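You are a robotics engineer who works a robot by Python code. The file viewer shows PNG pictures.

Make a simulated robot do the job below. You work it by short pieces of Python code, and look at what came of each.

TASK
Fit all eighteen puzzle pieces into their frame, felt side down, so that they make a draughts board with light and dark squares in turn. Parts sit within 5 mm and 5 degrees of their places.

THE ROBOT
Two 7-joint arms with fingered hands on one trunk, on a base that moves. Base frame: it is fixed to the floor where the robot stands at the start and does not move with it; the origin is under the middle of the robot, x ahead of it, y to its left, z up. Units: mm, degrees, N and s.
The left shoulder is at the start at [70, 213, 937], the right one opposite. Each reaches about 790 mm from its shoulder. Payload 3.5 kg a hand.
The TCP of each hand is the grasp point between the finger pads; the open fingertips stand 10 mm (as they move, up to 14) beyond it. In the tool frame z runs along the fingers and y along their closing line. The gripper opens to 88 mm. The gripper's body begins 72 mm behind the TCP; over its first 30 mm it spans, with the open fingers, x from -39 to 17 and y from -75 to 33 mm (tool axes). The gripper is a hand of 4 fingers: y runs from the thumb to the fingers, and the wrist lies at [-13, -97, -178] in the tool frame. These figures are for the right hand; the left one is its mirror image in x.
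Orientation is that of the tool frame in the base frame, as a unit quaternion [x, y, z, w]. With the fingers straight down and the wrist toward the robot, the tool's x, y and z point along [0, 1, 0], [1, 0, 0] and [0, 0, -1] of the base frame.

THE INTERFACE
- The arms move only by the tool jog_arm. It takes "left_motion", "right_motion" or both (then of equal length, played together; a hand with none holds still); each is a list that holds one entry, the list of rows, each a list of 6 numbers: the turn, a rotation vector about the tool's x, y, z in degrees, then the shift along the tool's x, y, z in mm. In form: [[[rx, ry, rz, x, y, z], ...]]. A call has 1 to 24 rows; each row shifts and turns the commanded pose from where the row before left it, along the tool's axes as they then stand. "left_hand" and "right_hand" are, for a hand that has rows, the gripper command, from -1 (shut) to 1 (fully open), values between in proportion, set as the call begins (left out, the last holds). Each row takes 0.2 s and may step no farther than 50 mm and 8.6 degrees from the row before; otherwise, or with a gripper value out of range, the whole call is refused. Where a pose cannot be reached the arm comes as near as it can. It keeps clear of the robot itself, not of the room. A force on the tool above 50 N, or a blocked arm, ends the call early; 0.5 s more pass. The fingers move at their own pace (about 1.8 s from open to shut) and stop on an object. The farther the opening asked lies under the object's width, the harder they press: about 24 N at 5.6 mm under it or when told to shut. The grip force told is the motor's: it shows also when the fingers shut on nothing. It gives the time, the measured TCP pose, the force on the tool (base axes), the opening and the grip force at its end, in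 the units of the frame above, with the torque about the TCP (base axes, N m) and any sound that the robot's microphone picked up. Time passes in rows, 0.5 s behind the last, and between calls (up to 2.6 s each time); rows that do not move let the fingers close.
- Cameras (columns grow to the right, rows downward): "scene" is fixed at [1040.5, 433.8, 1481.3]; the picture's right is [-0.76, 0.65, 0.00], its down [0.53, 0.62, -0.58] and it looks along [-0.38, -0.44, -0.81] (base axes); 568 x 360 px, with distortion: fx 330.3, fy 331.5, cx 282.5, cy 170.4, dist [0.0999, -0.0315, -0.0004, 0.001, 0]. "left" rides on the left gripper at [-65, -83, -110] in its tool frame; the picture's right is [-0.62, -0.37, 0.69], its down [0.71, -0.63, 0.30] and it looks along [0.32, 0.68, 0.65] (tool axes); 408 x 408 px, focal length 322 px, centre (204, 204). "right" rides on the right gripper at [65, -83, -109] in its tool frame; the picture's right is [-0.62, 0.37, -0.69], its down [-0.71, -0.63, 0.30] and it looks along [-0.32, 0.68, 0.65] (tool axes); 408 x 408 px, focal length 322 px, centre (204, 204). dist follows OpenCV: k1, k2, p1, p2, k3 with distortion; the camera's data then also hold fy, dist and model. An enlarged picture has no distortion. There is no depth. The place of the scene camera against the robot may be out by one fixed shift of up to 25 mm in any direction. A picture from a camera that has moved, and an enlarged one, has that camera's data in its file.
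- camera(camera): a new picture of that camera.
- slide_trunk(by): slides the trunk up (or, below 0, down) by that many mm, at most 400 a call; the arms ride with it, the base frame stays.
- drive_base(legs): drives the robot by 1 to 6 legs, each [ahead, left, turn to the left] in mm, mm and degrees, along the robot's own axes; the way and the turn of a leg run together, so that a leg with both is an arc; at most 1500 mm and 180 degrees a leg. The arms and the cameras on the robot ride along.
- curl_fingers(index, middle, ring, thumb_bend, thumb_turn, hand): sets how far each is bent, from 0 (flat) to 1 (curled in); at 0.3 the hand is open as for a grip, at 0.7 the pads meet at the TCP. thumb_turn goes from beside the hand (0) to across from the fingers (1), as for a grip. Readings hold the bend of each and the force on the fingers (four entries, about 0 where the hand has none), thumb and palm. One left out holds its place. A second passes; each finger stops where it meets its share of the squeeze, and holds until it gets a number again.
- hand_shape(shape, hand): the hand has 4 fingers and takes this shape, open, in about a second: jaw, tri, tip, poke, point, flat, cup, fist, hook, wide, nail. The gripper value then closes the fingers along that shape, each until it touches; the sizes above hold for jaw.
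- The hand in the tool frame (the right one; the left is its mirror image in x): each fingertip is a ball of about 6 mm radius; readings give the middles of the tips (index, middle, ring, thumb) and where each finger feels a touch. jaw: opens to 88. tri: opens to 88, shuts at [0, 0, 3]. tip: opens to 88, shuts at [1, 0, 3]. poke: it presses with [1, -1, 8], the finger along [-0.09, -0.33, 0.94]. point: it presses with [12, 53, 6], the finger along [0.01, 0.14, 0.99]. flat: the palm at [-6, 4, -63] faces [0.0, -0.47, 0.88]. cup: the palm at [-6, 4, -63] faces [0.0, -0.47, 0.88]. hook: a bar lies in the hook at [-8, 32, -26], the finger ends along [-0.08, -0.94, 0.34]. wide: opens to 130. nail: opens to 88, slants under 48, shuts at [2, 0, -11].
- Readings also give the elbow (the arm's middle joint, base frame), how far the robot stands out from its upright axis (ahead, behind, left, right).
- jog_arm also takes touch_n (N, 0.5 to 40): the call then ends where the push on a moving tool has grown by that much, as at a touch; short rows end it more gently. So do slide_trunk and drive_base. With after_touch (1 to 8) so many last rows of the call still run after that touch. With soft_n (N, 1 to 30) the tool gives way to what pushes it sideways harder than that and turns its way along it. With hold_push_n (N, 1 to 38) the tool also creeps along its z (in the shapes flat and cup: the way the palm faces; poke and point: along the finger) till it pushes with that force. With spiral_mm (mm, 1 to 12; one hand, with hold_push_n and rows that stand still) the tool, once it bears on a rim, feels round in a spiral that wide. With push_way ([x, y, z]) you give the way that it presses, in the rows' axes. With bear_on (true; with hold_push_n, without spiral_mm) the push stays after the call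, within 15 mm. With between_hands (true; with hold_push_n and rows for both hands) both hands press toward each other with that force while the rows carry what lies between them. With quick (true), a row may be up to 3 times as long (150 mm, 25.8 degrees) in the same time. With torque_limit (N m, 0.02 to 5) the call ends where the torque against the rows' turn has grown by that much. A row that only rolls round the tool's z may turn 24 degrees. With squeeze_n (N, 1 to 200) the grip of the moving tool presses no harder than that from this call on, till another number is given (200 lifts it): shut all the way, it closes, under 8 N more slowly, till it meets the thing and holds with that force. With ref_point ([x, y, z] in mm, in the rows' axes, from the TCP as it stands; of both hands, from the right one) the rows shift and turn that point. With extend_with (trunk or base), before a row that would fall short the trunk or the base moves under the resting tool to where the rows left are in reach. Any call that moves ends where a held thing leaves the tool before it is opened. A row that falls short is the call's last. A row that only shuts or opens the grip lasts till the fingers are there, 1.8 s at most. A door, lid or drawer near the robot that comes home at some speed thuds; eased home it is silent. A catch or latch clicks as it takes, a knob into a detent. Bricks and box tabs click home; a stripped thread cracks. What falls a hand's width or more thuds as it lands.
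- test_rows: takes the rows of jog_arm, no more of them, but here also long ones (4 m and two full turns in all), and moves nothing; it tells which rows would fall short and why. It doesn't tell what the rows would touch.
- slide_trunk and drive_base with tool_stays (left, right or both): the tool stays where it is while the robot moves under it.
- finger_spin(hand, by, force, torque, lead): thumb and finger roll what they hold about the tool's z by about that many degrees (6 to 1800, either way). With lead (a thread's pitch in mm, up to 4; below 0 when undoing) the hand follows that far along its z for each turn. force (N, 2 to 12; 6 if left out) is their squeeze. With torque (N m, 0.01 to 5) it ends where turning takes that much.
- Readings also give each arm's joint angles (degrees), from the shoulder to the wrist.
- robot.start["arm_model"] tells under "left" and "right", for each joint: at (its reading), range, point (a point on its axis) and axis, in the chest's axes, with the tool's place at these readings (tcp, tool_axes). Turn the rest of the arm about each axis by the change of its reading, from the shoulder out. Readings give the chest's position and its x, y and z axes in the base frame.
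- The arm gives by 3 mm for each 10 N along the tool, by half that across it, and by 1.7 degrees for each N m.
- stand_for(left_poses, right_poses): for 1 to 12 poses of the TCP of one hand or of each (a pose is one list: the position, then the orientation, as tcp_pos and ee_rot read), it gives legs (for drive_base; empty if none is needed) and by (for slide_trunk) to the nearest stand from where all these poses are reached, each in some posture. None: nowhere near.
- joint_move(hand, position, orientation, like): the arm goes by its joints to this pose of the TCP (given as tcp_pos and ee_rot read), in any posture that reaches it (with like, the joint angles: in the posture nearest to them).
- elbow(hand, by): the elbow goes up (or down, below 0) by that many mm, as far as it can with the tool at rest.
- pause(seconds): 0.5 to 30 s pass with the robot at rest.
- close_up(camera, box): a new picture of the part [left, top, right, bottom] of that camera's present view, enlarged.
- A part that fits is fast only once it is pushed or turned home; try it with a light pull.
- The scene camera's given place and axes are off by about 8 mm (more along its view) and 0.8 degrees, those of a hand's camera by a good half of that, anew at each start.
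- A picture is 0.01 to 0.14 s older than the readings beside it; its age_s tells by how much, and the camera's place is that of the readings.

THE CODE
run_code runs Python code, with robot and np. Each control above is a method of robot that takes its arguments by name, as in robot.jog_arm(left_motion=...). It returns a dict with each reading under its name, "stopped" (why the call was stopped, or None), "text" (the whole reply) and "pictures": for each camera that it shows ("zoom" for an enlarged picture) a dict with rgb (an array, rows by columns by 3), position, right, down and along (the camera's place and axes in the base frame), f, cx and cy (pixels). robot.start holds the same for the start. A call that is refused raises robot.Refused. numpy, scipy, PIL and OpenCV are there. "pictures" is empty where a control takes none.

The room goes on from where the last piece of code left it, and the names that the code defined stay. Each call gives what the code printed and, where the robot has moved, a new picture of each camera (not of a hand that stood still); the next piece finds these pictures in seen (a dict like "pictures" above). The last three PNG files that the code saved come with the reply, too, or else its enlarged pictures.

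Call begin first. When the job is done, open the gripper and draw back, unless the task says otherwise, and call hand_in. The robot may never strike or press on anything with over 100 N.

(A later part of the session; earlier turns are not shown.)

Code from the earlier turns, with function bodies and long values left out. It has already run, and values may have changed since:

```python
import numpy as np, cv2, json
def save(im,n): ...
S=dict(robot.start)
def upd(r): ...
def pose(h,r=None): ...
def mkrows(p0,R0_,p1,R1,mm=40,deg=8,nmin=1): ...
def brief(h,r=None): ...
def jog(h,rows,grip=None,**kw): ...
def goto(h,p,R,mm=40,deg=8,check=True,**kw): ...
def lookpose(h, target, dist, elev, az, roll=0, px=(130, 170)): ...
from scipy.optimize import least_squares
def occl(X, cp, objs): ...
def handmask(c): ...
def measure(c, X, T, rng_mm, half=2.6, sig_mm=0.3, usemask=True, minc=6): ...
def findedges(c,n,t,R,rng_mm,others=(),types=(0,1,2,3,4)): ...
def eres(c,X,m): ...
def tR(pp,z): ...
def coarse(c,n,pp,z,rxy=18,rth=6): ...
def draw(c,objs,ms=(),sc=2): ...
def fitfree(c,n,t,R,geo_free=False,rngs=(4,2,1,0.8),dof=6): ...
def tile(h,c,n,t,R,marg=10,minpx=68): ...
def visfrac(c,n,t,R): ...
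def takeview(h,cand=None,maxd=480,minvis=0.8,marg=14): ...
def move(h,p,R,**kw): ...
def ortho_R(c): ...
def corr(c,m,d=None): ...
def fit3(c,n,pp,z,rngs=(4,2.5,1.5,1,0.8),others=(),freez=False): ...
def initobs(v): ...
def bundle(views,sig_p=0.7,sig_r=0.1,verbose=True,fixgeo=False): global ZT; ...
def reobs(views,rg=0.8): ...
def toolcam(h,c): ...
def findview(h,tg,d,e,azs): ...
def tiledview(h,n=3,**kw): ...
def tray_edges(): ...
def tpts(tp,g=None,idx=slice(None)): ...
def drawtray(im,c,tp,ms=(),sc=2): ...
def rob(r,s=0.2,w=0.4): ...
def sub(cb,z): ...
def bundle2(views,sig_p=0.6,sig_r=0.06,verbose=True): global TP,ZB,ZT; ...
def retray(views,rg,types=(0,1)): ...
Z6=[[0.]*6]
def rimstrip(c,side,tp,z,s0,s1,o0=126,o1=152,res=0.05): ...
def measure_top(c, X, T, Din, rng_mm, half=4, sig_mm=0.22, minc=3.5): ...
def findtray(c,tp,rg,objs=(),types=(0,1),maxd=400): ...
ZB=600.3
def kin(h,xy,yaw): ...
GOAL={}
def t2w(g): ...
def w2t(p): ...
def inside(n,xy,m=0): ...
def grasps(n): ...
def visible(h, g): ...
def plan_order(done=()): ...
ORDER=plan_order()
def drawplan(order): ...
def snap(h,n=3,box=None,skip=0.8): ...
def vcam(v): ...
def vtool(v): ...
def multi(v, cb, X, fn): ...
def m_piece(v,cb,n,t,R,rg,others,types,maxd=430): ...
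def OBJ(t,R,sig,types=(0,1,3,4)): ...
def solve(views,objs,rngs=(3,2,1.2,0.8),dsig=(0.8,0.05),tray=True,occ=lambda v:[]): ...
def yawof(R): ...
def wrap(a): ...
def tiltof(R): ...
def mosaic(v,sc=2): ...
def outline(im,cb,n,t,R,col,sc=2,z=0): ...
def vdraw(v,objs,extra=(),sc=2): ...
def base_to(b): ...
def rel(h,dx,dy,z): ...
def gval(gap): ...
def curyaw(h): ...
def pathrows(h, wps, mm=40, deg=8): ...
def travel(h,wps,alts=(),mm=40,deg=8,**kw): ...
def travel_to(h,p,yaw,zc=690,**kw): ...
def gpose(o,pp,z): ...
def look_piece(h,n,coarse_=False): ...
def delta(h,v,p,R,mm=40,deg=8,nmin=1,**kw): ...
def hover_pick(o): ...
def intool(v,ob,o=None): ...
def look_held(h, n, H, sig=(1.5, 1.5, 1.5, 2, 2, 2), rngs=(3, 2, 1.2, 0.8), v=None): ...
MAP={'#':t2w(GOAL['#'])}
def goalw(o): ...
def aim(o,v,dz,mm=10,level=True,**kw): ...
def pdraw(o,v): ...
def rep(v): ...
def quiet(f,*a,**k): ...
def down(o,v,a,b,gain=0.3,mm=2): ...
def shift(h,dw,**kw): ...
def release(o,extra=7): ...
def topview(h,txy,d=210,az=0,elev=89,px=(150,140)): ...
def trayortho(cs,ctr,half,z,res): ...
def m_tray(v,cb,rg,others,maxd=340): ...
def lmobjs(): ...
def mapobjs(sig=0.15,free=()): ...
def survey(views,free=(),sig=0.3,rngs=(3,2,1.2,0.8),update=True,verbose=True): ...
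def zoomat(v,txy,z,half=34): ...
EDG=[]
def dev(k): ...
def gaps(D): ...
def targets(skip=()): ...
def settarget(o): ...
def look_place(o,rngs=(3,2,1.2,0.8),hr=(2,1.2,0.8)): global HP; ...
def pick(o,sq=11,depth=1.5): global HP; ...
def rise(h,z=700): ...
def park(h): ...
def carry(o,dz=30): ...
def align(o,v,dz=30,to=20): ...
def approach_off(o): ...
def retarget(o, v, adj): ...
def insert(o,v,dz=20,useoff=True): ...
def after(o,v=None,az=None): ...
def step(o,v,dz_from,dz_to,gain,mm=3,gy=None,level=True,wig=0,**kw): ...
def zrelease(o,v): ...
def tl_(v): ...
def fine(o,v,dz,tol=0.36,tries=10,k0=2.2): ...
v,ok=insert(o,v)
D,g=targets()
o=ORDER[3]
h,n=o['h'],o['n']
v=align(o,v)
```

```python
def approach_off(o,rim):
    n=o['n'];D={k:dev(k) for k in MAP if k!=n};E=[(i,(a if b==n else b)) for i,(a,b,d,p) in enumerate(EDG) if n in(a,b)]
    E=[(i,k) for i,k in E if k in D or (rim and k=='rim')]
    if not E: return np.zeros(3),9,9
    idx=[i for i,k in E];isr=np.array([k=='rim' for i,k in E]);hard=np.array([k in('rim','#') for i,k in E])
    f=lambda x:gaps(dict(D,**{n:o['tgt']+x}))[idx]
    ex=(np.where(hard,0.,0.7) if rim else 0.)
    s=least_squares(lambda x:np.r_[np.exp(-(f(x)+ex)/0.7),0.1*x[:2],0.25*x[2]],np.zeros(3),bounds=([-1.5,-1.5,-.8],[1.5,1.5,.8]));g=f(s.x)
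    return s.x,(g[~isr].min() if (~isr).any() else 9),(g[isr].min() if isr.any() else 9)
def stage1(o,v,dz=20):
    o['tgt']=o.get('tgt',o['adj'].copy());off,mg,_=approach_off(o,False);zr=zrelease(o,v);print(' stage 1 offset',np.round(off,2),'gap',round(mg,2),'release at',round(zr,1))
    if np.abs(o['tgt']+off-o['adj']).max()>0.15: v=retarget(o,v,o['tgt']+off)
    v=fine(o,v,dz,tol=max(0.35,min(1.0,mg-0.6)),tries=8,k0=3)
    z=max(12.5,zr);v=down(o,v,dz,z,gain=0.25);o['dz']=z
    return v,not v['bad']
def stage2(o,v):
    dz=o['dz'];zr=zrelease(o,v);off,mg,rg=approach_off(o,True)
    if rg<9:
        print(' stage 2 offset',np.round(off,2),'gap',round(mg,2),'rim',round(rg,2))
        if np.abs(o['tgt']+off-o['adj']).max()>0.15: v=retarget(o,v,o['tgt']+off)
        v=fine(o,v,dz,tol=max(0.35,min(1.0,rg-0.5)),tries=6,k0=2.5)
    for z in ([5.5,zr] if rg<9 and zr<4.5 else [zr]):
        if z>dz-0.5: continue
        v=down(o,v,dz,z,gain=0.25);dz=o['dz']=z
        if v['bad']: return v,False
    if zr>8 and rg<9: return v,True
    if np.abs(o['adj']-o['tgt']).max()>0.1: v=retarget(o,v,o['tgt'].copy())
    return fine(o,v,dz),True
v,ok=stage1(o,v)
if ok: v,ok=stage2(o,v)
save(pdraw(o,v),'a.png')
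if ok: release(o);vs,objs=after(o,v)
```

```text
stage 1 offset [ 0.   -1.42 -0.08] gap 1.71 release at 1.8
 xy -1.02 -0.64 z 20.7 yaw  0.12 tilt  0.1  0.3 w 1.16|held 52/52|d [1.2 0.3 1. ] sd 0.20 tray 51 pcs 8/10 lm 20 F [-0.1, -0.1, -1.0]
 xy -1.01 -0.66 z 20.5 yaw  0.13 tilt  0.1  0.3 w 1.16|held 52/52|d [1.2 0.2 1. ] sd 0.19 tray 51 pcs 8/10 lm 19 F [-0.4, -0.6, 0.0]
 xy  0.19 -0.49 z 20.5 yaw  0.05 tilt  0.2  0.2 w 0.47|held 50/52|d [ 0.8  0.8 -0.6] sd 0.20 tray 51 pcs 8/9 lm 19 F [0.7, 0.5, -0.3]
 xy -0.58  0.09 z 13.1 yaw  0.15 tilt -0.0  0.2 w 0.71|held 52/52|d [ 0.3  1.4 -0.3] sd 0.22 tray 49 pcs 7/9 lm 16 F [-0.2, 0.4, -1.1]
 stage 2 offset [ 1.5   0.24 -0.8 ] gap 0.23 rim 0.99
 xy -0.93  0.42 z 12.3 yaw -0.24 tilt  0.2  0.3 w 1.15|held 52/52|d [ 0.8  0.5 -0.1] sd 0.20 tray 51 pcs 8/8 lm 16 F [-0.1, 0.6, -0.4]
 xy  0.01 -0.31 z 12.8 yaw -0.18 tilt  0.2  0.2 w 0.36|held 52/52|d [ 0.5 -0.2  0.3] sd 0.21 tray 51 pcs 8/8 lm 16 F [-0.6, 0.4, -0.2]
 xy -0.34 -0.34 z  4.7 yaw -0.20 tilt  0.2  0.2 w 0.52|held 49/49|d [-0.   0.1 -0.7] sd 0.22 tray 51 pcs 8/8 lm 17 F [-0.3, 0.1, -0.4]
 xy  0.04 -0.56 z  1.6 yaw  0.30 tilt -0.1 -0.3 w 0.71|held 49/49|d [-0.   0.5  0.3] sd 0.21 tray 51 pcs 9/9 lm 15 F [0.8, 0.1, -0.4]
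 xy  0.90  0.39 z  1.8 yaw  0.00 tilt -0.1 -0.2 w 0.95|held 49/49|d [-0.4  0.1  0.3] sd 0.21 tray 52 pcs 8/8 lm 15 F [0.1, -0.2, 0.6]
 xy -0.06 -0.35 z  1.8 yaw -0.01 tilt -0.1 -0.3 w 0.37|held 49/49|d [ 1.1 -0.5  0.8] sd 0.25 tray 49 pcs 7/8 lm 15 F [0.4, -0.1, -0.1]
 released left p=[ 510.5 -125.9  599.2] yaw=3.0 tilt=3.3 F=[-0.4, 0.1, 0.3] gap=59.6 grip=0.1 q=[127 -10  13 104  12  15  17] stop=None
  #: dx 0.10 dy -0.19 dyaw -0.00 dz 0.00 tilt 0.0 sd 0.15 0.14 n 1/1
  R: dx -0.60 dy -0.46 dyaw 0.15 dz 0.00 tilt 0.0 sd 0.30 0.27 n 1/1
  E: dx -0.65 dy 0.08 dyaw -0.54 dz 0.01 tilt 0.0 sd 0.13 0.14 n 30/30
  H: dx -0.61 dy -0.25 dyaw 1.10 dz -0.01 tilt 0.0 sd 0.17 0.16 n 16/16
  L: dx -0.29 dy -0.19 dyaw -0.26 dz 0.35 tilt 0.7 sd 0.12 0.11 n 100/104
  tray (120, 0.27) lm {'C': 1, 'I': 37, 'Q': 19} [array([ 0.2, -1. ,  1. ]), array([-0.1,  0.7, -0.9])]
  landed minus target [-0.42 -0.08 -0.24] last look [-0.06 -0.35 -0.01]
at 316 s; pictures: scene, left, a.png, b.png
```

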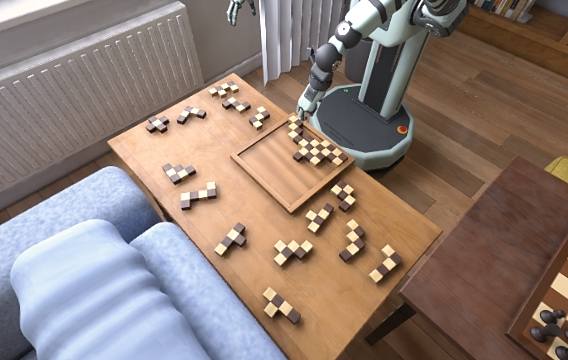

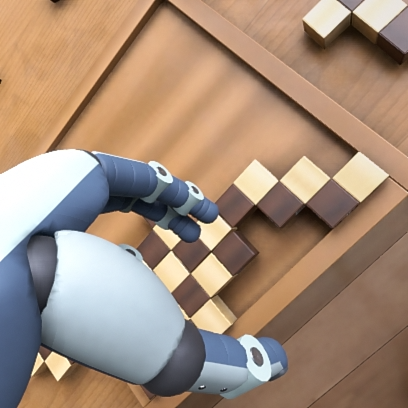

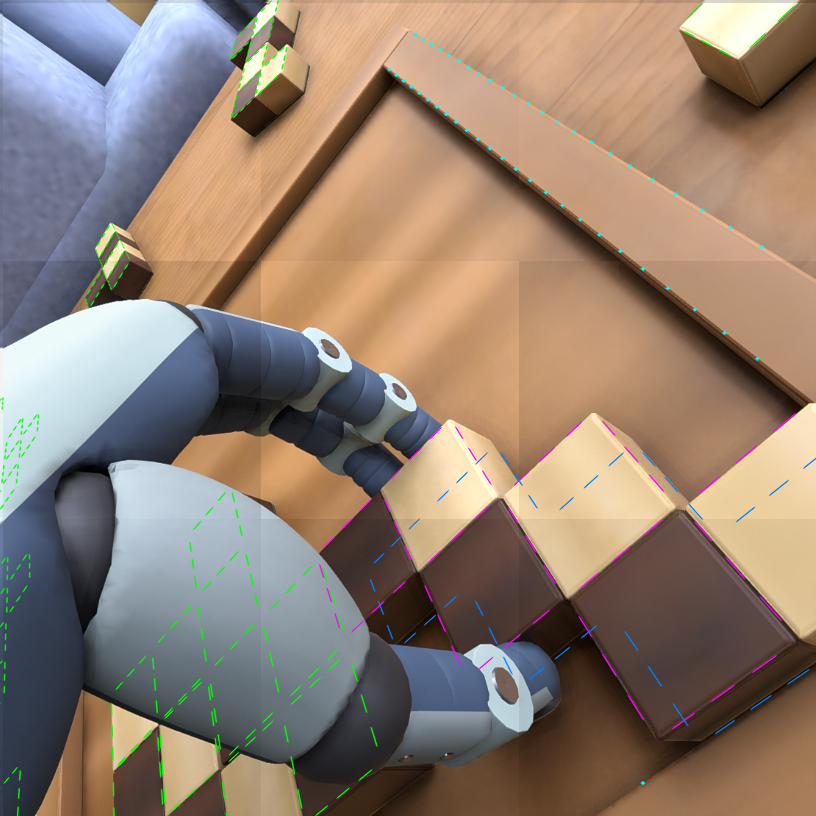

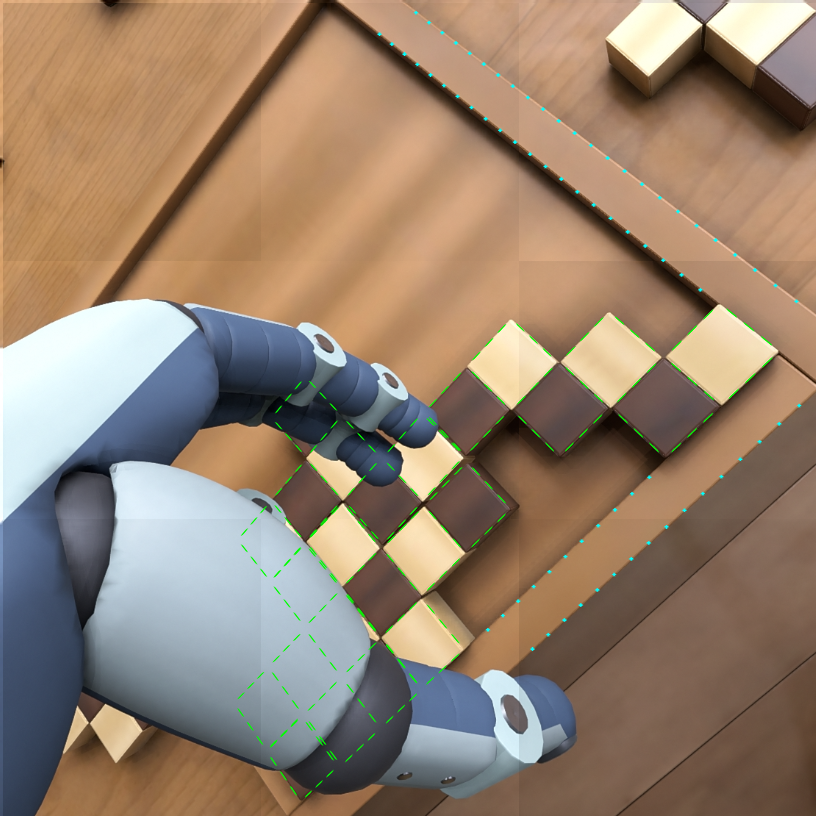

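```python
def report(top=6):
    D,g=targets();w={}
    for x,(a,b,d,p) in zip(g,EDG):
        if not(a in MAP and (b in MAP or b=='rim')): k=(a,b);w[k]=min(w.get(k,9),x)
    print('tightest future gaps',[(a+'-'+b,round(float(x),2)) for (a,b),x in sorted(w.items(),key=lambda t:t[1])[:top]])
    w={}
    for x,(a,b,d,p) in zip(g,EDG):
        if (a in MAP and (b in MAP or b=='rim')): k=(a,b);w[k]=min(w.get(k,9),x)
    print('tightest present gaps',[(a+'-'+b,round(float(x),2)) for (a,b),x in sorted(w.items(),key=lambda t:t[1])[:top]])
def overview(h,txy,d=300,azs=(0,20,40,60,80),els=(80,72,64)):
    s=1 if h=='right' else -1;tg=np.r_[t2w(np.r_[txy,0])[:2],ZB]
    for el in els:
        for a in azs:
            p,R=lookpose(h,tg,d,el,s*a,px=(110,150));p0,R0_=pose(h)
            if min((p+R@[0,yy,9])[2] for yy in(-45,45))<ZB+25: continue
            if 'every row is in reach' in robot.test_rows(**{h+'_motion':[mkrows(p0,R0_,p,R)]})['text']:
                goto(h,p,R,check=False);return snap(h)
va=overview('left',[-75,30],d=300,azs=(40,20,60));vb=overview('left',[-75,-30],d=280,azs=(20,0,40))
objs=survey([x for x in(va,vb) if x],sig=0.6);report();save(np.hstack([vdraw(x,{k:objs[k] for k in MAP}) for x in(va,vb) if x]),'a.png')
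```

```text
#: dx -0.02 dy -0.14 dyaw -0.00 dz 0.00 tilt 0.0 sd 0.11 0.12 n 9/9
  R: dx -0.56 dy -0.33 dyaw 0.24 dz -0.00 tilt 0.0 sd 0.10 0.11 n 71/71
  E: dx -0.62 dy 0.05 dyaw -0.63 dz -0.00 tilt 0.0 sd 0.10 0.12 n 54/58
  H: dx -0.66 dy -0.15 dyaw 0.72 dz 0.01 tilt 0.0 sd 0.11 0.10 n 85/92
  L: dx -0.14 dy -0.25 dyaw -0.07 dz -0.00 tilt 0.0 sd 0.12 0.13 n 77/79
  tray (112, 0.2) lm {'O': 6, 'P': 2, 'Q': 32} [array([-0.1, -0.3,  0.4]), array([-0.5, -0.4, -0.6])]
tightest future gaps [('A-E', 0.01), ('A-rim', 0.34), ('B-L', 0.58), ('H-K', 0.61), ('B-rim', 0.66), ('H-Q', 0.76)]
tightest present gaps [('R-rim', 0.0), ('E-R', 0.07), ('E-rim', 0.07), ('#-R', 0.14), ('R-H', 0.19), ('E-H', 0.3)]
at 319 s; pictures: scene, left, a.png
```

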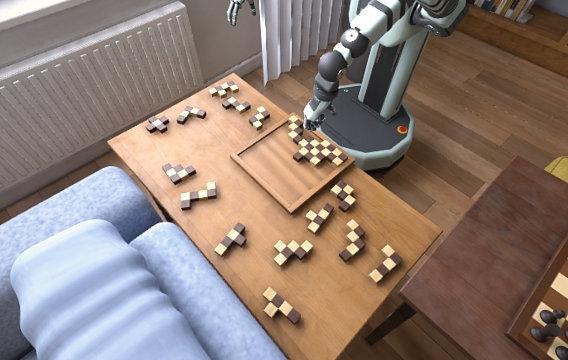

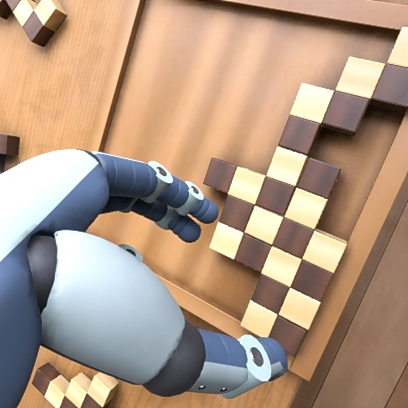

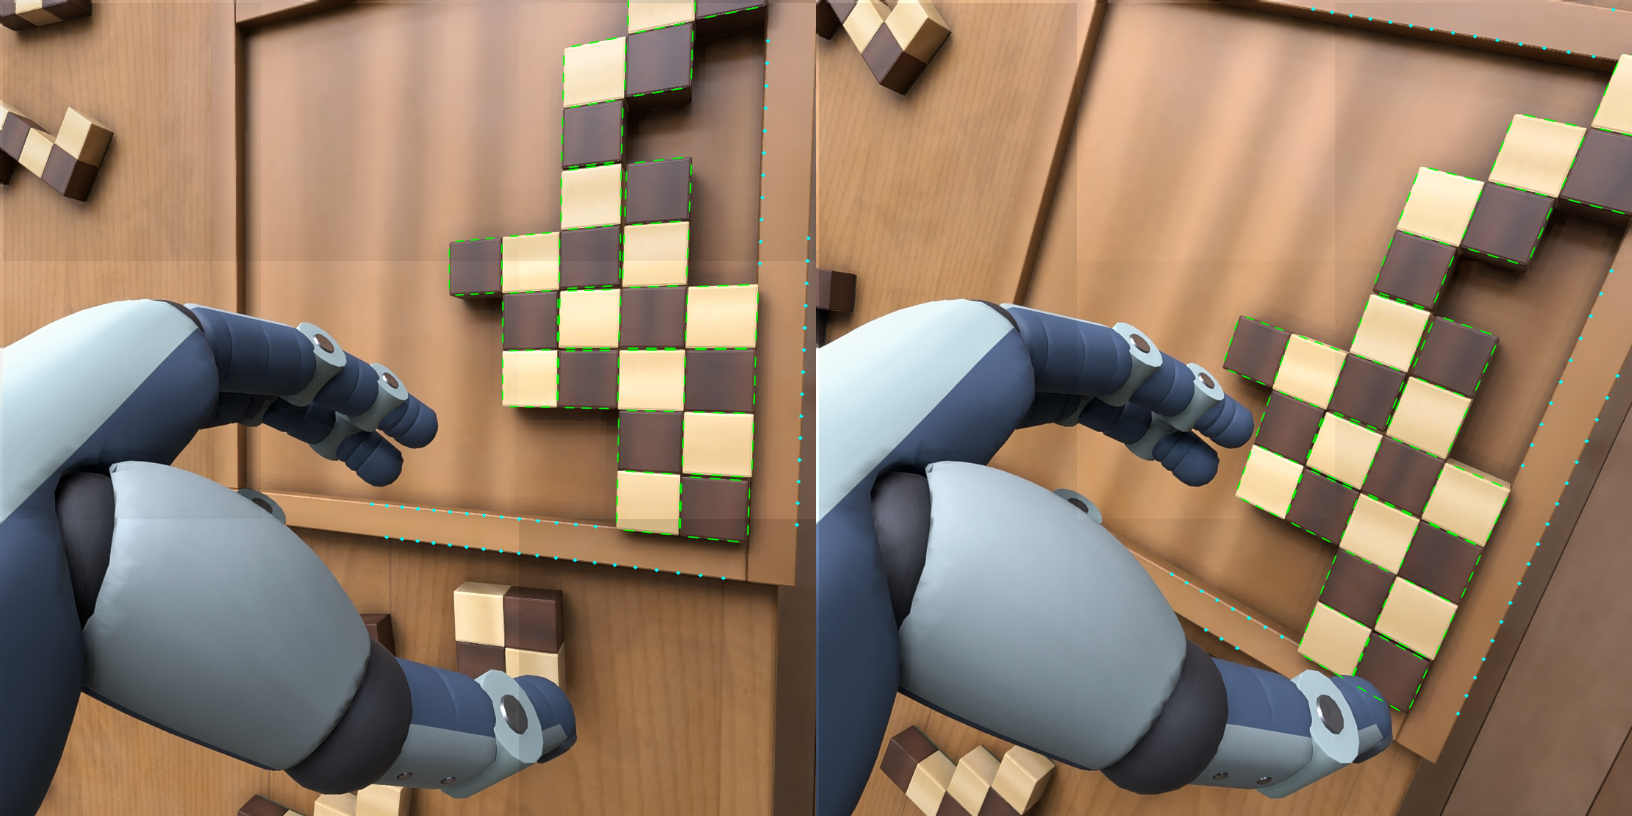

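```python
def byname(n): return [x for x in ORDER if x['n']==n][0]
o=byname('A');h,n=o['h'],o['n'];travel_to(h,rel(h,470,-250,740),0,zc=730);pick(o,sq=8,depth=1.2);v=carry(o);v=align(o,v);save(pdraw(o,v),'b.png')
```

```text
A seen [915.6 267.4  10.1] 588.2 was [916.3 267.5  10.1] n 49 48 0.06
 before [ 0.31  0.48 -1.  ] gripped [ 0.14 -1.01 -0.81] [ 0.42 -0.15 -2.32] lifted [ 0.18 -1.02 -0.73] [ 1.37  1.   -2.51] 40 40 [2.9, 4.4, 0.0, 0.1, 7.4, 0.0] 20.7
A target [-0.14 -0.08  0.18] min gap to placed (0.01, 'E') min gap left 0.01
left p=[472.2 -76.3 630.7] yaw=0.5 tilt=0.3 F=[0.1, -0.3, -0.4] gap=19.0 grip=8.3 q=[137  -5  10 118  10  18  10] stop=None
 xy  0.71  0.30 z 29.6 yaw -0.46 tilt  2.4  0.3 w 0.99|held 45/49|d [0.5 0.5 0.7] sd 0.17 tray 41 pcs 39/39 lm 38 F [0.1, -0.3, -0.4]
 xy -0.65 -0.19 z 21.3 yaw  0.07 tilt  0.8 -0.5 w 0.59|held 45/49|d [0.1 0.3 0.7] sd 0.17 tray 38 pcs 40/40 lm 26 F [0.0, -0.4, -0.4]
 xy -0.78 -0.11 z 19.8 yaw  0.03 tilt  0.2  0.1 w 0.83|held 45/49|d [ 0.6  0.9 -0.4] sd 0.18 tray 36 pcs 41/41 lm 22 F [-0.1, -0.5, -0.7]
at 339 s; pictures: scene, right, left, a.png, b.png
```

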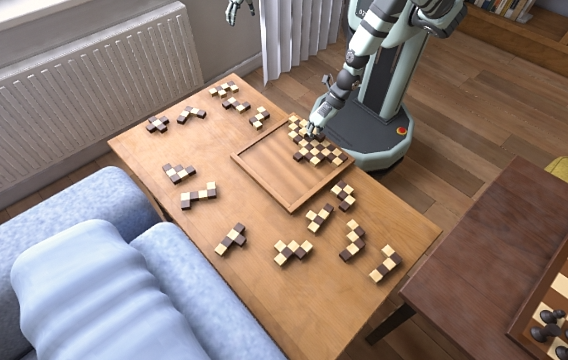

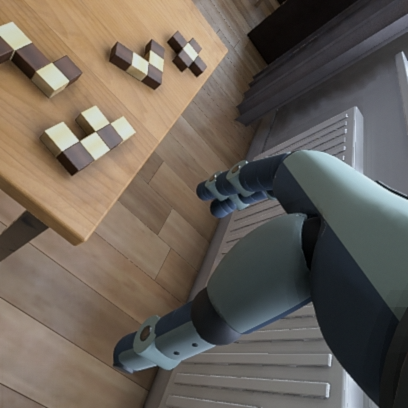

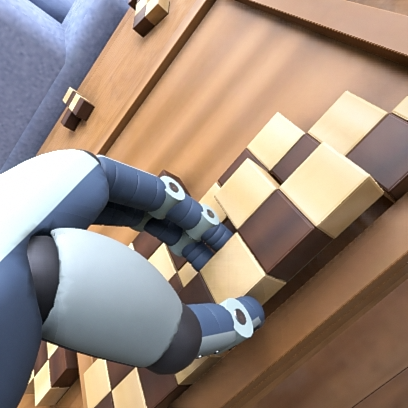

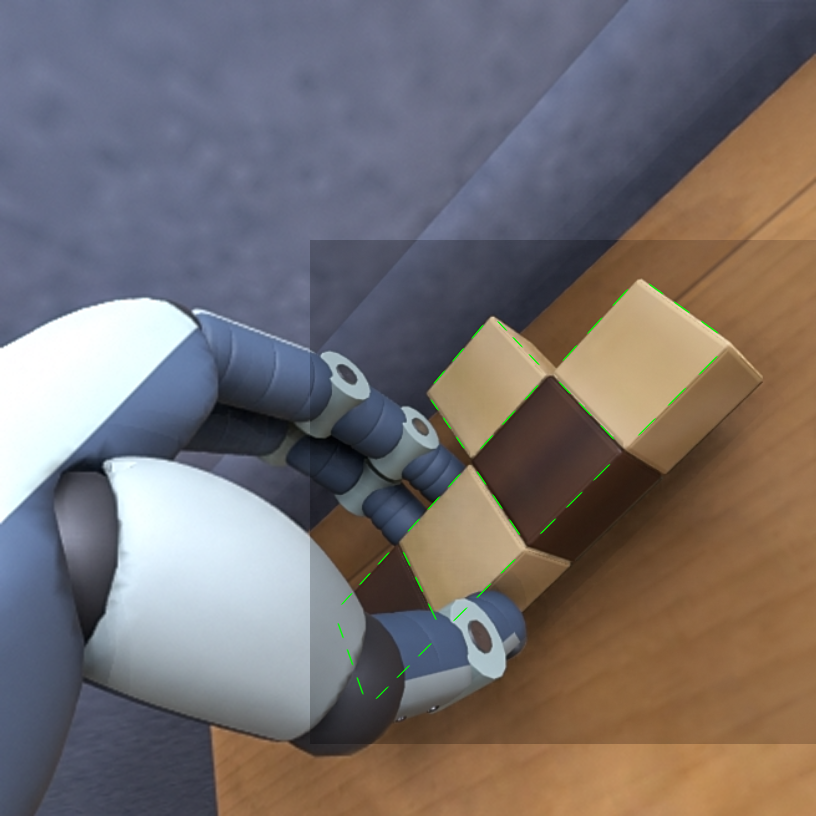

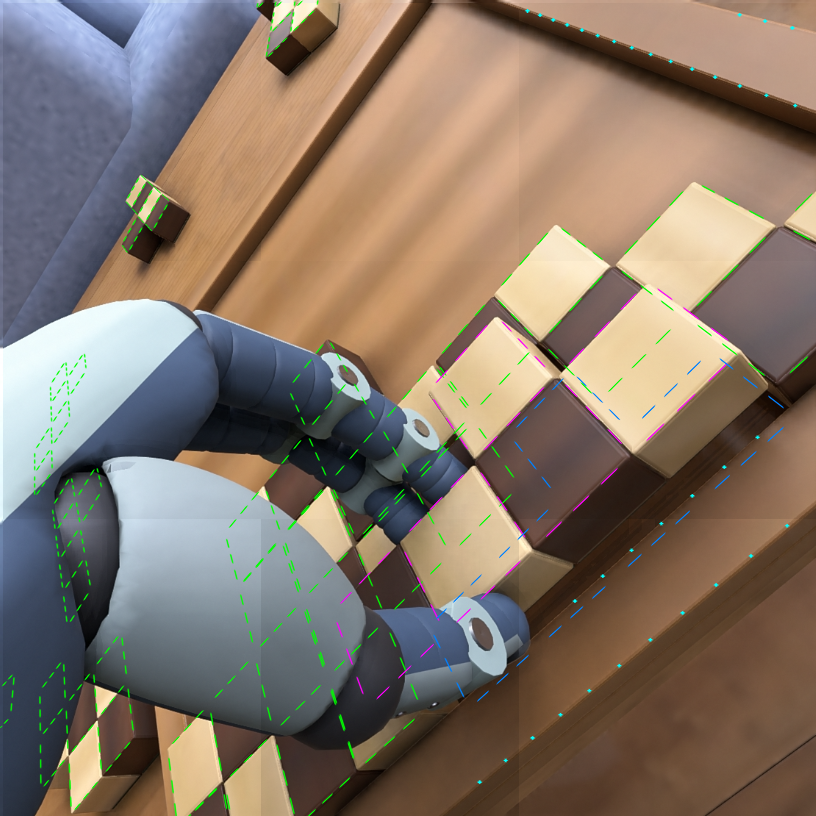

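```python
o['tgt']=np.array([0.15,-0.05,0.0])
off,mg,_=approach_off(o,False);print(off,mg)
_ao=approach_off
def approach_off(o,rim,b=2.2):
    n=o['n'];D={k:dev(k) for k in MAP if k!=n};E=[(i,(a if b_==n else b_)) for i,(a,b_,d,p) in enumerate(EDG) if n in(a,b_)]
    E=[(i,k) for i,k in E if k in D or (rim and k=='rim')]
    if not E: return np.zeros(3),9,9
    idx=[i for i,k in E];isr=np.array([k=='rim' for i,k in E]);hard=np.array([k in('rim','#') for i,k in E])
    f=lambda x:gaps(dict(D,**{n:o['tgt']+x}))[idx]
    ex=(np.where(hard,0.,0.7) if rim else 0.)
    s=least_squares(lambda x:np.r_[np.exp(-(f(x)+ex)/0.7),0.1*x[:2],0.25*x[2]],np.zeros(3),bounds=([-b,-b,-.8],[b,b,.8]));g=f(s.x)
    return s.x,(g[~isr].min() if (~isr).any() else 9),(g[isr].min() if isr.any() else 9)
v,ok=stage1(o,v);save(pdraw(o,v),'a.png');print(ok,S[h+'_finger forces'])
```

```text
[-1.5         0.00814221 -0.01984028] 0.9743483579058302
 stage 1 offset [-2.12  0.04 -0.16] gap 1.03 release at 10.5
 xy -1.44  0.34 z 19.7 yaw -1.56 tilt  0.2  0.5 w 2.53|held 47/49|d [ 0.3  0.2 -0.6] sd 0.17 tray 36 pcs 43/43 lm 22 F [0.2, 0.2, -0.9]
 xy -0.96  0.61 z 18.9 yaw -0.61 tilt -0.1  0.3 w 1.41|held 46/49|d [-0.3 -1.  -1. ] sd 0.17 tray 35 pcs 47/47 lm 22 F [0.5, -0.1, -0.2]
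 xy -0.23 -0.37 z 19.1 yaw  0.24 tilt -0.1  0.8 w 0.56|held 46/49|d [ 1.2 -0.9  0. ] sd 0.17 tray 35 pcs 44/44 lm 20 F [-0.4, 0.2, -0.1]
 xy -0.35 -0.18 z 19.7 yaw -0.26 tilt -0.1  0.1 w 0.55|held 45/49|d [ 0.3  1.3 -0.1] sd 0.17 tray 37 pcs 44/46 lm 23 F [0.2, 0.2, -0.8]
 xy -0.30 -0.19 z 19.8 yaw -0.30 tilt -0.0  0.1 w 0.52|held 45/49|d [ 0.3  1.3 -0.1] sd 0.18 tray 37 pcs 41/41 lm 23 F [0.2, -0.8, -0.3]
 xy  1.06  0.12 z 12.7 yaw  1.36 tilt -0.3  0.5 w 1.83|held 45/47|d [ 0.4 -1.2  0.1] sd 0.17 tray 28 pcs 44/44 lm 16 F [0.2, 0.2, -0.1]
True [3.3, 4.0, 0.0, 0.0, 7.3, 0.0]
at 342 s; pictures: scene, left, a.png
```

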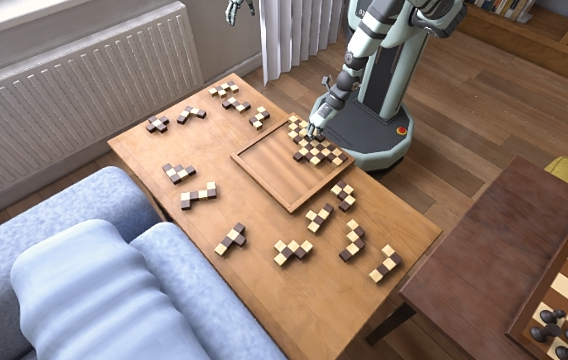

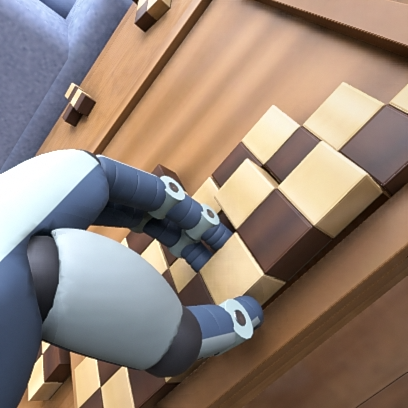

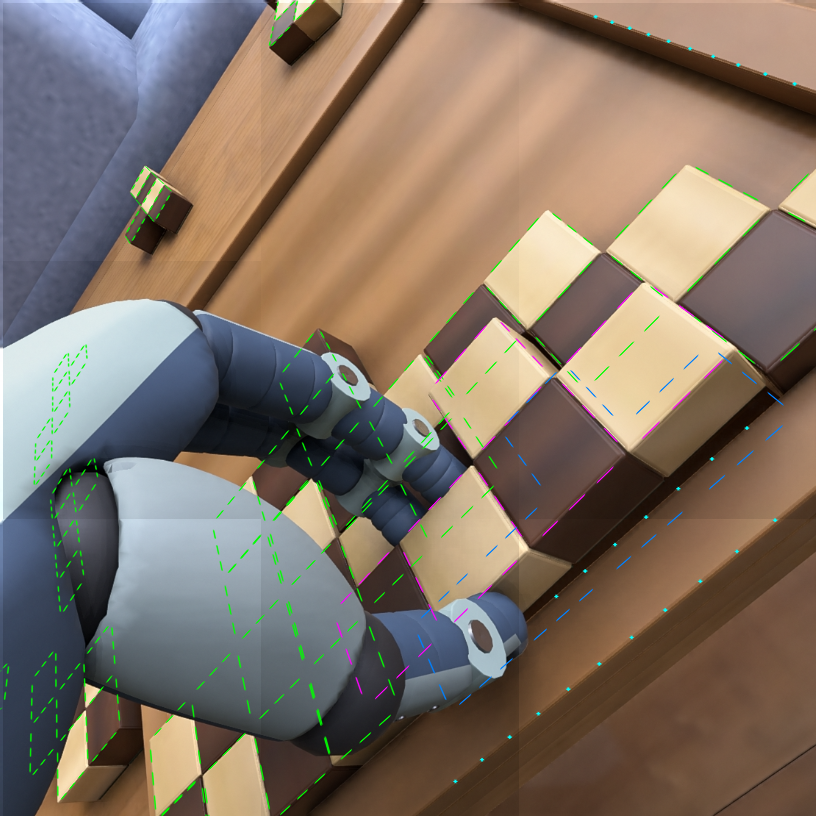

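```python
_step=step
def step(o,v,a,b,gain,**kw):
    kw.setdefault('gy',gain if gain<0.9 else 0.8);return _step(o,v,a,b,gain,**kw)
step(o,v,12.5,11,0.4);v=look_place(o,rngs=(2,1.2,0.8))
v=retarget(o,v,o['tgt']+[0.6,0,0]);v=fine(o,v,11,tol=0.7,tries=3)
print({k:np.round(w2t(np.r_[x['t'][:2],yawof(x['R'])])-GOAL[k],2) for k,x in v['objs'].items() if k in 'EL' and x['n']>5})
v=retarget(o,v,o['tgt']+[0.1,0,0]);v=fine(o,v,11,tol=0.4,tries=8);save(pdraw(o,v),'a.png');print(S[h+'_finger forces'])
```

```text
xy -0.35  0.24 z 10.9 yaw  1.29 tilt -0.1  0.4 w 1.36|held 38/40|d [0.5 0.5 0.2] sd 0.18 tray 23 pcs 45/45 lm 15 F [-0.6, -0.4, -0.5]
 xy -0.56 -0.37 z 10.7 yaw  0.58 tilt  0.1 -0.3 w 0.93|held 38/40|d [1.5 1.7 1.1] sd 0.18 tray 29 pcs 44/44 lm 14 F [-0.4, 0.0, -0.1]
 xy -0.57 -0.45 z 10.7 yaw  0.52 tilt  0.1 -0.4 w 0.86|held 38/40|d [1.5 1.7 0.9] sd 0.18 tray 29 pcs 44/44 lm 15 F [-0.6, -1.2, -0.1]
 xy -0.11  0.17 z 10.8 yaw  0.17 tilt  0.4 -0.4 w 0.32|held 39/41|d [0.1 0.6 0. ] sd 0.17 tray 29 pcs 43/43 lm 17 F [-0.6, -0.4, -0.5]
{'L': array([-0.17, -0.25, -0.03])}
 xy  0.48  0.24 z 10.9 yaw  0.09 tilt  0.5 -0.4 w 0.62|held 39/41|d [0.1 0.6 0. ] sd 0.17 tray 29 pcs 44/44 lm 17 F [-0.6, 0.0, 0.4]
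 xy  0.28  0.28 z 10.5 yaw  0.01 tilt  0.5 -0.5 w 0.39|held 38/40|d [-0.2  0.4 -0.9] sd 0.18 tray 30 pcs 44/44 lm 15 F [-0.2, -0.9, -0.5]
[2.9, 4.4, 0.1, 0.1, 7.1, 0.0]
at 345 s; pictures: scene, a.png
```

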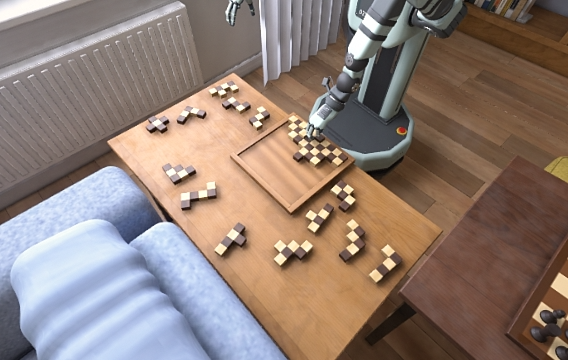

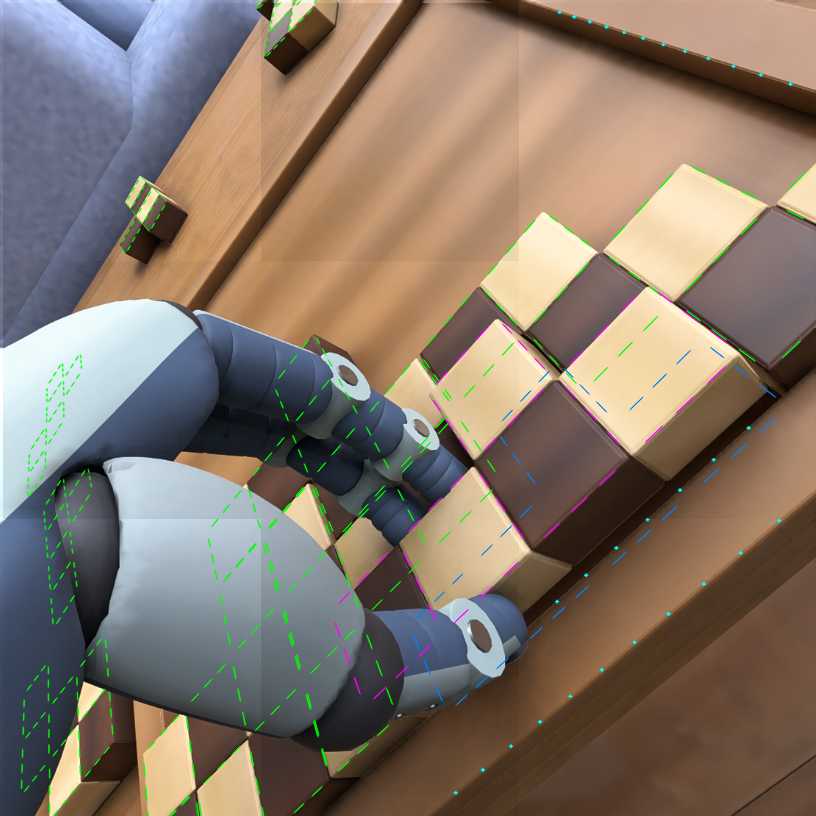

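```python
def release(o,extra=7):
    h=o['h'];jog(h,Z6*2,grip=gval(o['w']*26-1+extra));print(' released',brief(h))
    shift(h,[0,0,8],mm=4);shift(h,[0,0,22],mm=11)
    MAP[o['n']]=goalw(o)
def after(o,v=None):
    h,n=o['h'],o['n'];vs=[snap(h)];shift(h,[0,0,45],mm=23);y=curyaw(h);s=1 if h=='right' else -1
    azs=sorted(range(-20,121,20),key=lambda a:abs(s*a-y));c=GOAL[n][:2]
    w=overview(h,c,d=270,azs=azs)
    if w: vs.append(w)
    objs=survey(vs,[n],update=False,verbose=False,rngs=(4,3,2,1.2,0.8));ob=objs[n];flat=abs(ob['t'][2]-ZB)<1 and tiltof(ob['R'])<1.3 and ob['inl']>0.7*ob['n']
    print(f"  {n} height {ob['t'][2]-ZB:.2f} tilt {tiltof(ob['R']):.1f} n {ob['inl']}/{ob['n']} FLAT={flat}")
    if flat:
        MAP[n]=np.r_[ob['t'][:2],yawof(ob['R'])];objs=survey(vs,sig=0.5);report()
        if 'tgt' in o: print('  landed minus target',np.round(dev(n)-o['tgt'],2))
    save(vdraw(vs[-1],{k:objs[k] for k in MAP}),'b.png')
    return vs,objs
release(o);vs,objs=after(o,v)
```

```text
released left p=[472.1 -75.6 609.7] yaw=1.0 tilt=2.5 F=[0.0, 0.1, 0.4] gap=32.0 grip=0.1 q=[133  -4   9 118   8  23  10] stop=None
  tray (76, 0.16) lm {'Q': 36} [array([ 0.2, -0.5, -0.3]), array([-0.2,  1.6,  0.3])]
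  A height 0.34 tilt 0.4 n 44/44 FLAT=True
  #: dx 0.17 dy -0.19 dyaw 0.00 dz 0.00 tilt 0.0 sd 0.14 0.13 n 3/6
  R: dx -0.48 dy -0.31 dyaw 0.09 dz 0.00 tilt 0.0 sd 0.13 0.18 n 20/20
  E: dx -0.33 dy 0.36 dyaw -0.53 dz 0.00 tilt 0.0 sd 0.17 0.15 n 22/23
  H: dx -0.75 dy 0.05 dyaw 0.85 dz -0.00 tilt 0.0 sd 0.14 0.13 n 49/49
  L: dx -0.11 dy -0.19 dyaw 0.15 dz -0.00 tilt 0.0 sd 0.13 0.12 n 66/66
  A: dx 0.02 dy 0.93 dyaw 0.23 dz 0.01 tilt 0.0 sd 0.11 0.13 n 43/43
  tray (76, 0.14) lm {'Q': 36} [array([ 0.1, -0.5, -0.3]), array([-0.2,  1.7,  0.2])]
tightest future gaps [('H-K', 0.46), ('H-Q', 0.61), ('B-rim', 0.7), ('K-J', 0.72), ('B-L', 0.73), ('J-rim', 0.75)]
tightest present gaps [('E-H', -0.11), ('R-H', -0.11), ('E-R', -0.06), ('R-rim', 0.14), ('A-E', 0.19), ('#-R', 0.35)]
  landed minus target [-0.13  0.98  0.23]
at 350 s; pictures: scene, left, b.png
```

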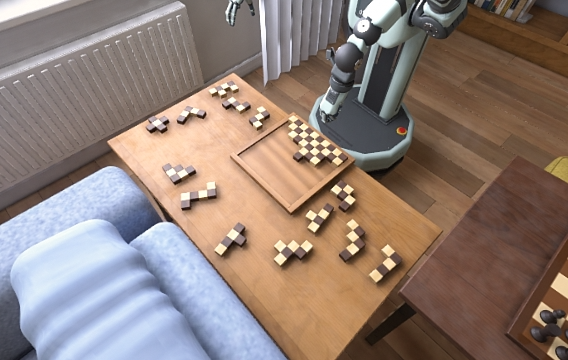

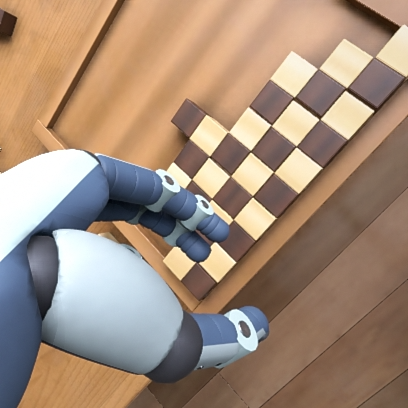

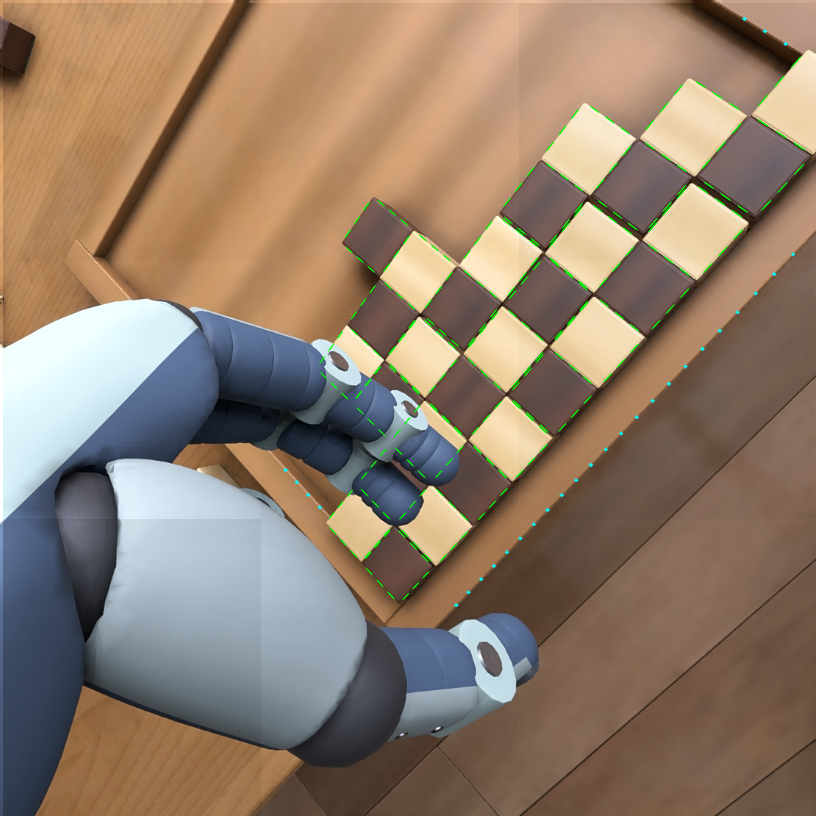

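```python
def release(o,extra=7):
    h=o['h'];jog(h,Z6*2,grip=gval(o['w']*26-1+extra));print(' released',brief(h))
    shift(h,[0,0,8],mm=4);shift(h,[0,0,22],mm=11);jog(h,Z6*2,grip=1)
    MAP[o['n']]=goalw(o)
def neutral(h): travel_to(h,rel(h,470,-260,730),0 if abs(curyaw(h))<50 else curyaw(h)*0.6,zc=720)
def finish(o,v):
    global vs,objs
    v,ok=stage1(o,v)
    if ok: v,ok=stage2(o,v)
    save(pdraw(o,v),'a.png')
    if ok: release(o);vs,objs=after(o,v)
    else: print('NOT RELEASED')
    return v
def do(n_,sq=8,depth=1.4):
    global o,h,n,v
    o=byname(n_);h,n=o['h'],o['n'];oh='left' if h=='right' else 'right'
    if np.linalg.norm(pose(oh)[0]-rel(oh,440,-340,770))>70: park(oh)
    if pose(h)[0][2]<660 or tiltof(pose(h)[1])>5: neutral(h)
    pick(o,sq=sq,depth=depth);v=carry(o);v=align(o,v);v=finish(o,v)
do('B')
```

```text
B seen [905.   47.7  14.7] 588.5 was [905.5  47.   14.8] n 48 48 0.12
 before [-0.03 -0.64 -1.28] gripped [-0.81 -1.15 -2.1 ] [ 1.23  0.   -0.26] lifted [-0.8  -1.05 -2.11] [ 0.93  0.41 -0.17] 49 53 [4.0, 4.1, 0.1, 0.1, 8.0, 0.0] 19.8
B target [-0.09  0.18  0.15] min gap to placed (0.7, 'rim') min gap left 0.46
left p=[ 551.1 -179.3  628. ] yaw=-87.3 tilt=0.2 F=[0.3, 0.4, -1.4] gap=19.8 grip=8.3 q=[128   1   9 104 -30 -17 -72] stop=None
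 xy  0.14  1.80 z 28.9 yaw -0.23 tilt  0.7  0.0 w 2.09|held 49/52|d [ 0.4 -0.9 -0.4] sd 0.19 tray 14 pcs 18/19 lm 95 F [0.3, 0.4, -1.4]
 xy -0.42 -0.15 z 21.8 yaw -0.24 tilt  0.4 -0.2 w 0.40|held 48/51|d [ 0.1 -0.4  0.8] sd 0.19 tray 13 pcs 16/16 lm 97 F [-0.5, 0.5, -0.1]
 xy -0.44 -0.41 z 20.0 yaw -0.12 tilt  0.2 -0.3 w 0.45|held 49/52|d [ 1.1  0.  -0.3] sd 0.21 tray 14 pcs 11/13 lm 92 F [0.0, -1.3, 1.0]
 stage 1 offset [ 1.23 -1.36  0.06] gap 2.09 release at 2.9
 xy -0.72 -1.22 z 20.0 yaw  0.19 tilt -0.0  0.2 w 1.35|held 51/53|d [-0.8  0.6  0.7] sd 0.20 tray 13 pcs 16/16 lm 97 F [-0.1, 0.0, -1.0]
 xy -0.70  0.28 z 20.2 yaw  0.12 tilt -0.2  0.3 w 0.81|held 48/52|d [ 0.9 -0.7  0.1] sd 0.18 tray 13 pcs 16/19 lm 96 F [-0.3, 0.3, 0.3]
 xy -0.34 -0.25 z 12.0 yaw  0.32 tilt -0.2  0.2 w 0.51|held 47/51|d [ 0.2 -0.2  0.2] sd 0.22 tray 14 pcs 10/10 lm 97 F [0.0, -0.2, -0.1]
 stage 2 offset [0.74 0.49 0.26] gap 0.23 rim 0.98
 xy -0.32 -1.42 z 11.5 yaw -0.03 tilt -0.4  0.4 w 1.51|held 43/51|d [-0.1 -0.3  1.1] sd 0.22 tray 14 pcs 11/11 lm 94 F [0.0, 0.3, -0.6]
 xy -0.30 -0.62 z 11.8 yaw -0.66 tilt  0.6  1.2 w 0.97|held 43/51|d [ 0.4 -0.2  0.6] sd 0.20 tray 13 pcs 12/13 lm 95 F [-0.4, 0.0, -0.8]
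 xy -0.15 -0.46 z 11.9 yaw -0.60 tilt  0.9  1.1 w 0.69|held 44/51|d [ 0.6 -0.2  0.5] sd 0.20 tray 13 pcs 13/13 lm 94 F [0.5, -0.8, 0.2]
 xy -0.29 -0.67 z 13.3 yaw -0.39 tilt  1.0  1.4 w 0.75|held 45/52|d [0.1 0.2 0.1] sd 0.20 tray 13 pcs 12/12 lm 98 F [-0.3, -0.2, -0.4]
 xy  0.66 -0.08 z 12.3 yaw -0.26 tilt  0.9  1.5 w 0.45|held 42/51|d [ 0.7 -0.8  0.2] sd 0.20 tray 15 pcs 12/12 lm 98 F [0.1, 0.2, -0.7]
 xy  0.34  0.89 z  5.7 yaw  0.82 tilt  0.9  1.8 w 1.68|held 41/49|d [ 0.6 -1.2  0.7] sd 0.22 tray 23 pcs 11/15 lm 97 F [-0.4, -0.3, -1.0]
 xy  0.42  0.65 z  3.3 yaw  0.34 tilt  0.7  2.2 w 1.05|held 35/40|d [ 0.5 -0.8  0.3] sd 0.23 tray 22 pcs 6/15 lm 98 F [-0.7, 0.9, 0.4]
 xy  0.16  0.43 z  2.6 yaw  1.49 tilt  0.7  1.4 w 1.67|held 38/47|d [ 0.6 -1.   1.1] sd 0.22 tray 21 pcs 8/15 lm 96 F [0.5, 1.9, 0.8]
 xy  0.14  0.89 z  3.2 yaw  0.67 tilt  0.9  1.4 w 1.57|held 39/45|d [-0.1 -0.4  0. ] sd 0.22 tray 22 pcs 10/15 lm 95 F [0.0, 0.5, -1.6]
 xy  0.22 -0.42 z  2.8 yaw  0.84 tilt  0.6  1.1 w 0.83|held 44/47|d [-0.5 -0.1 -0.4] sd 0.22 tray 22 pcs 9/15 lm 93 F [0.5, -0.1, -0.7]
 xy  0.16 -0.60 z  2.7 yaw  0.85 tilt  0.6  1.2 w 1.01|held 46/47|d [-0.5 -0.2 -0.4] sd 0.22 tray 22 pcs 9/15 lm 94 F [-0.7, 0.0, -0.8]
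 xy  0.20  0.43 z  3.3 yaw -0.23 tilt  0.8  1.0 w 0.73|held 39/47|d [ 0.4 -0.9  0.4] sd 0.20 tray 22 pcs 10/15 lm 94 F [-1.0, 0.1, 0.6]
 xy  0.29  0.35 z  3.2 yaw -0.44 tilt  0.7  1.2 w 0.77|held 39/47|d [ 0.5 -1.   0.4] sd 0.21 tray 22 pcs 10/15 lm 93 F [0.3, 0.2, 0.3]
 xy  0.27  0.32 z  3.2 yaw -0.53 tilt  0.7  1.3 w 0.80|held 35/44|d [ 0.5 -1.   0.4] sd 0.21 tray 22 pcs 10/15 lm 93 F [0.5, -0.1, -0.6]
 xy  0.21  0.42 z  3.3 yaw -0.48 tilt  0.9  1.3 w 0.91|held 38/45|d [ 0.5 -1.   0.4] sd 0.21 tray 22 pcs 10/15 lm 94 F [-0.2, 0.7, 1.0]
 xy -0.14 -0.13 z  3.2 yaw -0.13 tilt  1.0  1.2 w 0.42|held 41/50|d [-0.  -0.2 -1. ] sd 0.22 tray 22 pcs 10/15 lm 94 F [0.5, 0.5, -0.3]
 released left p=[ 550.1 -181.1  601.3] yaw=-87.5 tilt=0.6 F=[-0.3, 0.1, -0.1] gap=32.2 grip=0.1 q=[124   1   9 102 -31 -15 -74] stop=None
  tray (57, 0.27) lm {'C': 4, 'G': 5, 'I': 109, 'J': 92} [array([-0.2, -1.1,  0.5]), array([ 0. , -0.2,  0. ])]
  B height -0.37 tilt 0.5 n 71/74 FLAT=True
  H: dx -1.12 dy 0.72 dyaw 0.56 dz 0.00 tilt 0.0 sd 0.19 0.21 n 20/22
  L: dx -0.29 dy 0.63 dyaw 0.81 dz -0.00 tilt 0.0 sd 0.16 0.13 n 39/39
  B: dx 0.51 dy 0.39 dyaw -0.09 dz -0.01 tilt 0.0 sd 0.15 0.12 n 69/74
  tray (56, 0.22) lm {'C': 6, 'G': 4, 'I': 109, 'J': 92} [array([-0.2, -1.1,  0.5]), array([-0.1, -0.1,  0.1])]
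tightest future gaps [('H-Q', 0.29), ('H-K', 0.32), ('Q-rim', 0.48), ('B-O', 0.51), ('K-J', 0.54), ('B-F', 0.58)]
tightest present gaps [('E-H', -0.32), ('R-H', -0.19), ('E-R', -0.06), ('A-L', -0.02), ('R-rim', 0.14), ('A-E', 0.19)]
  landed minus target [ 0.61  0.21 -0.24]
at 391 s; pictures: scene, right, left, a.png, b.png
```

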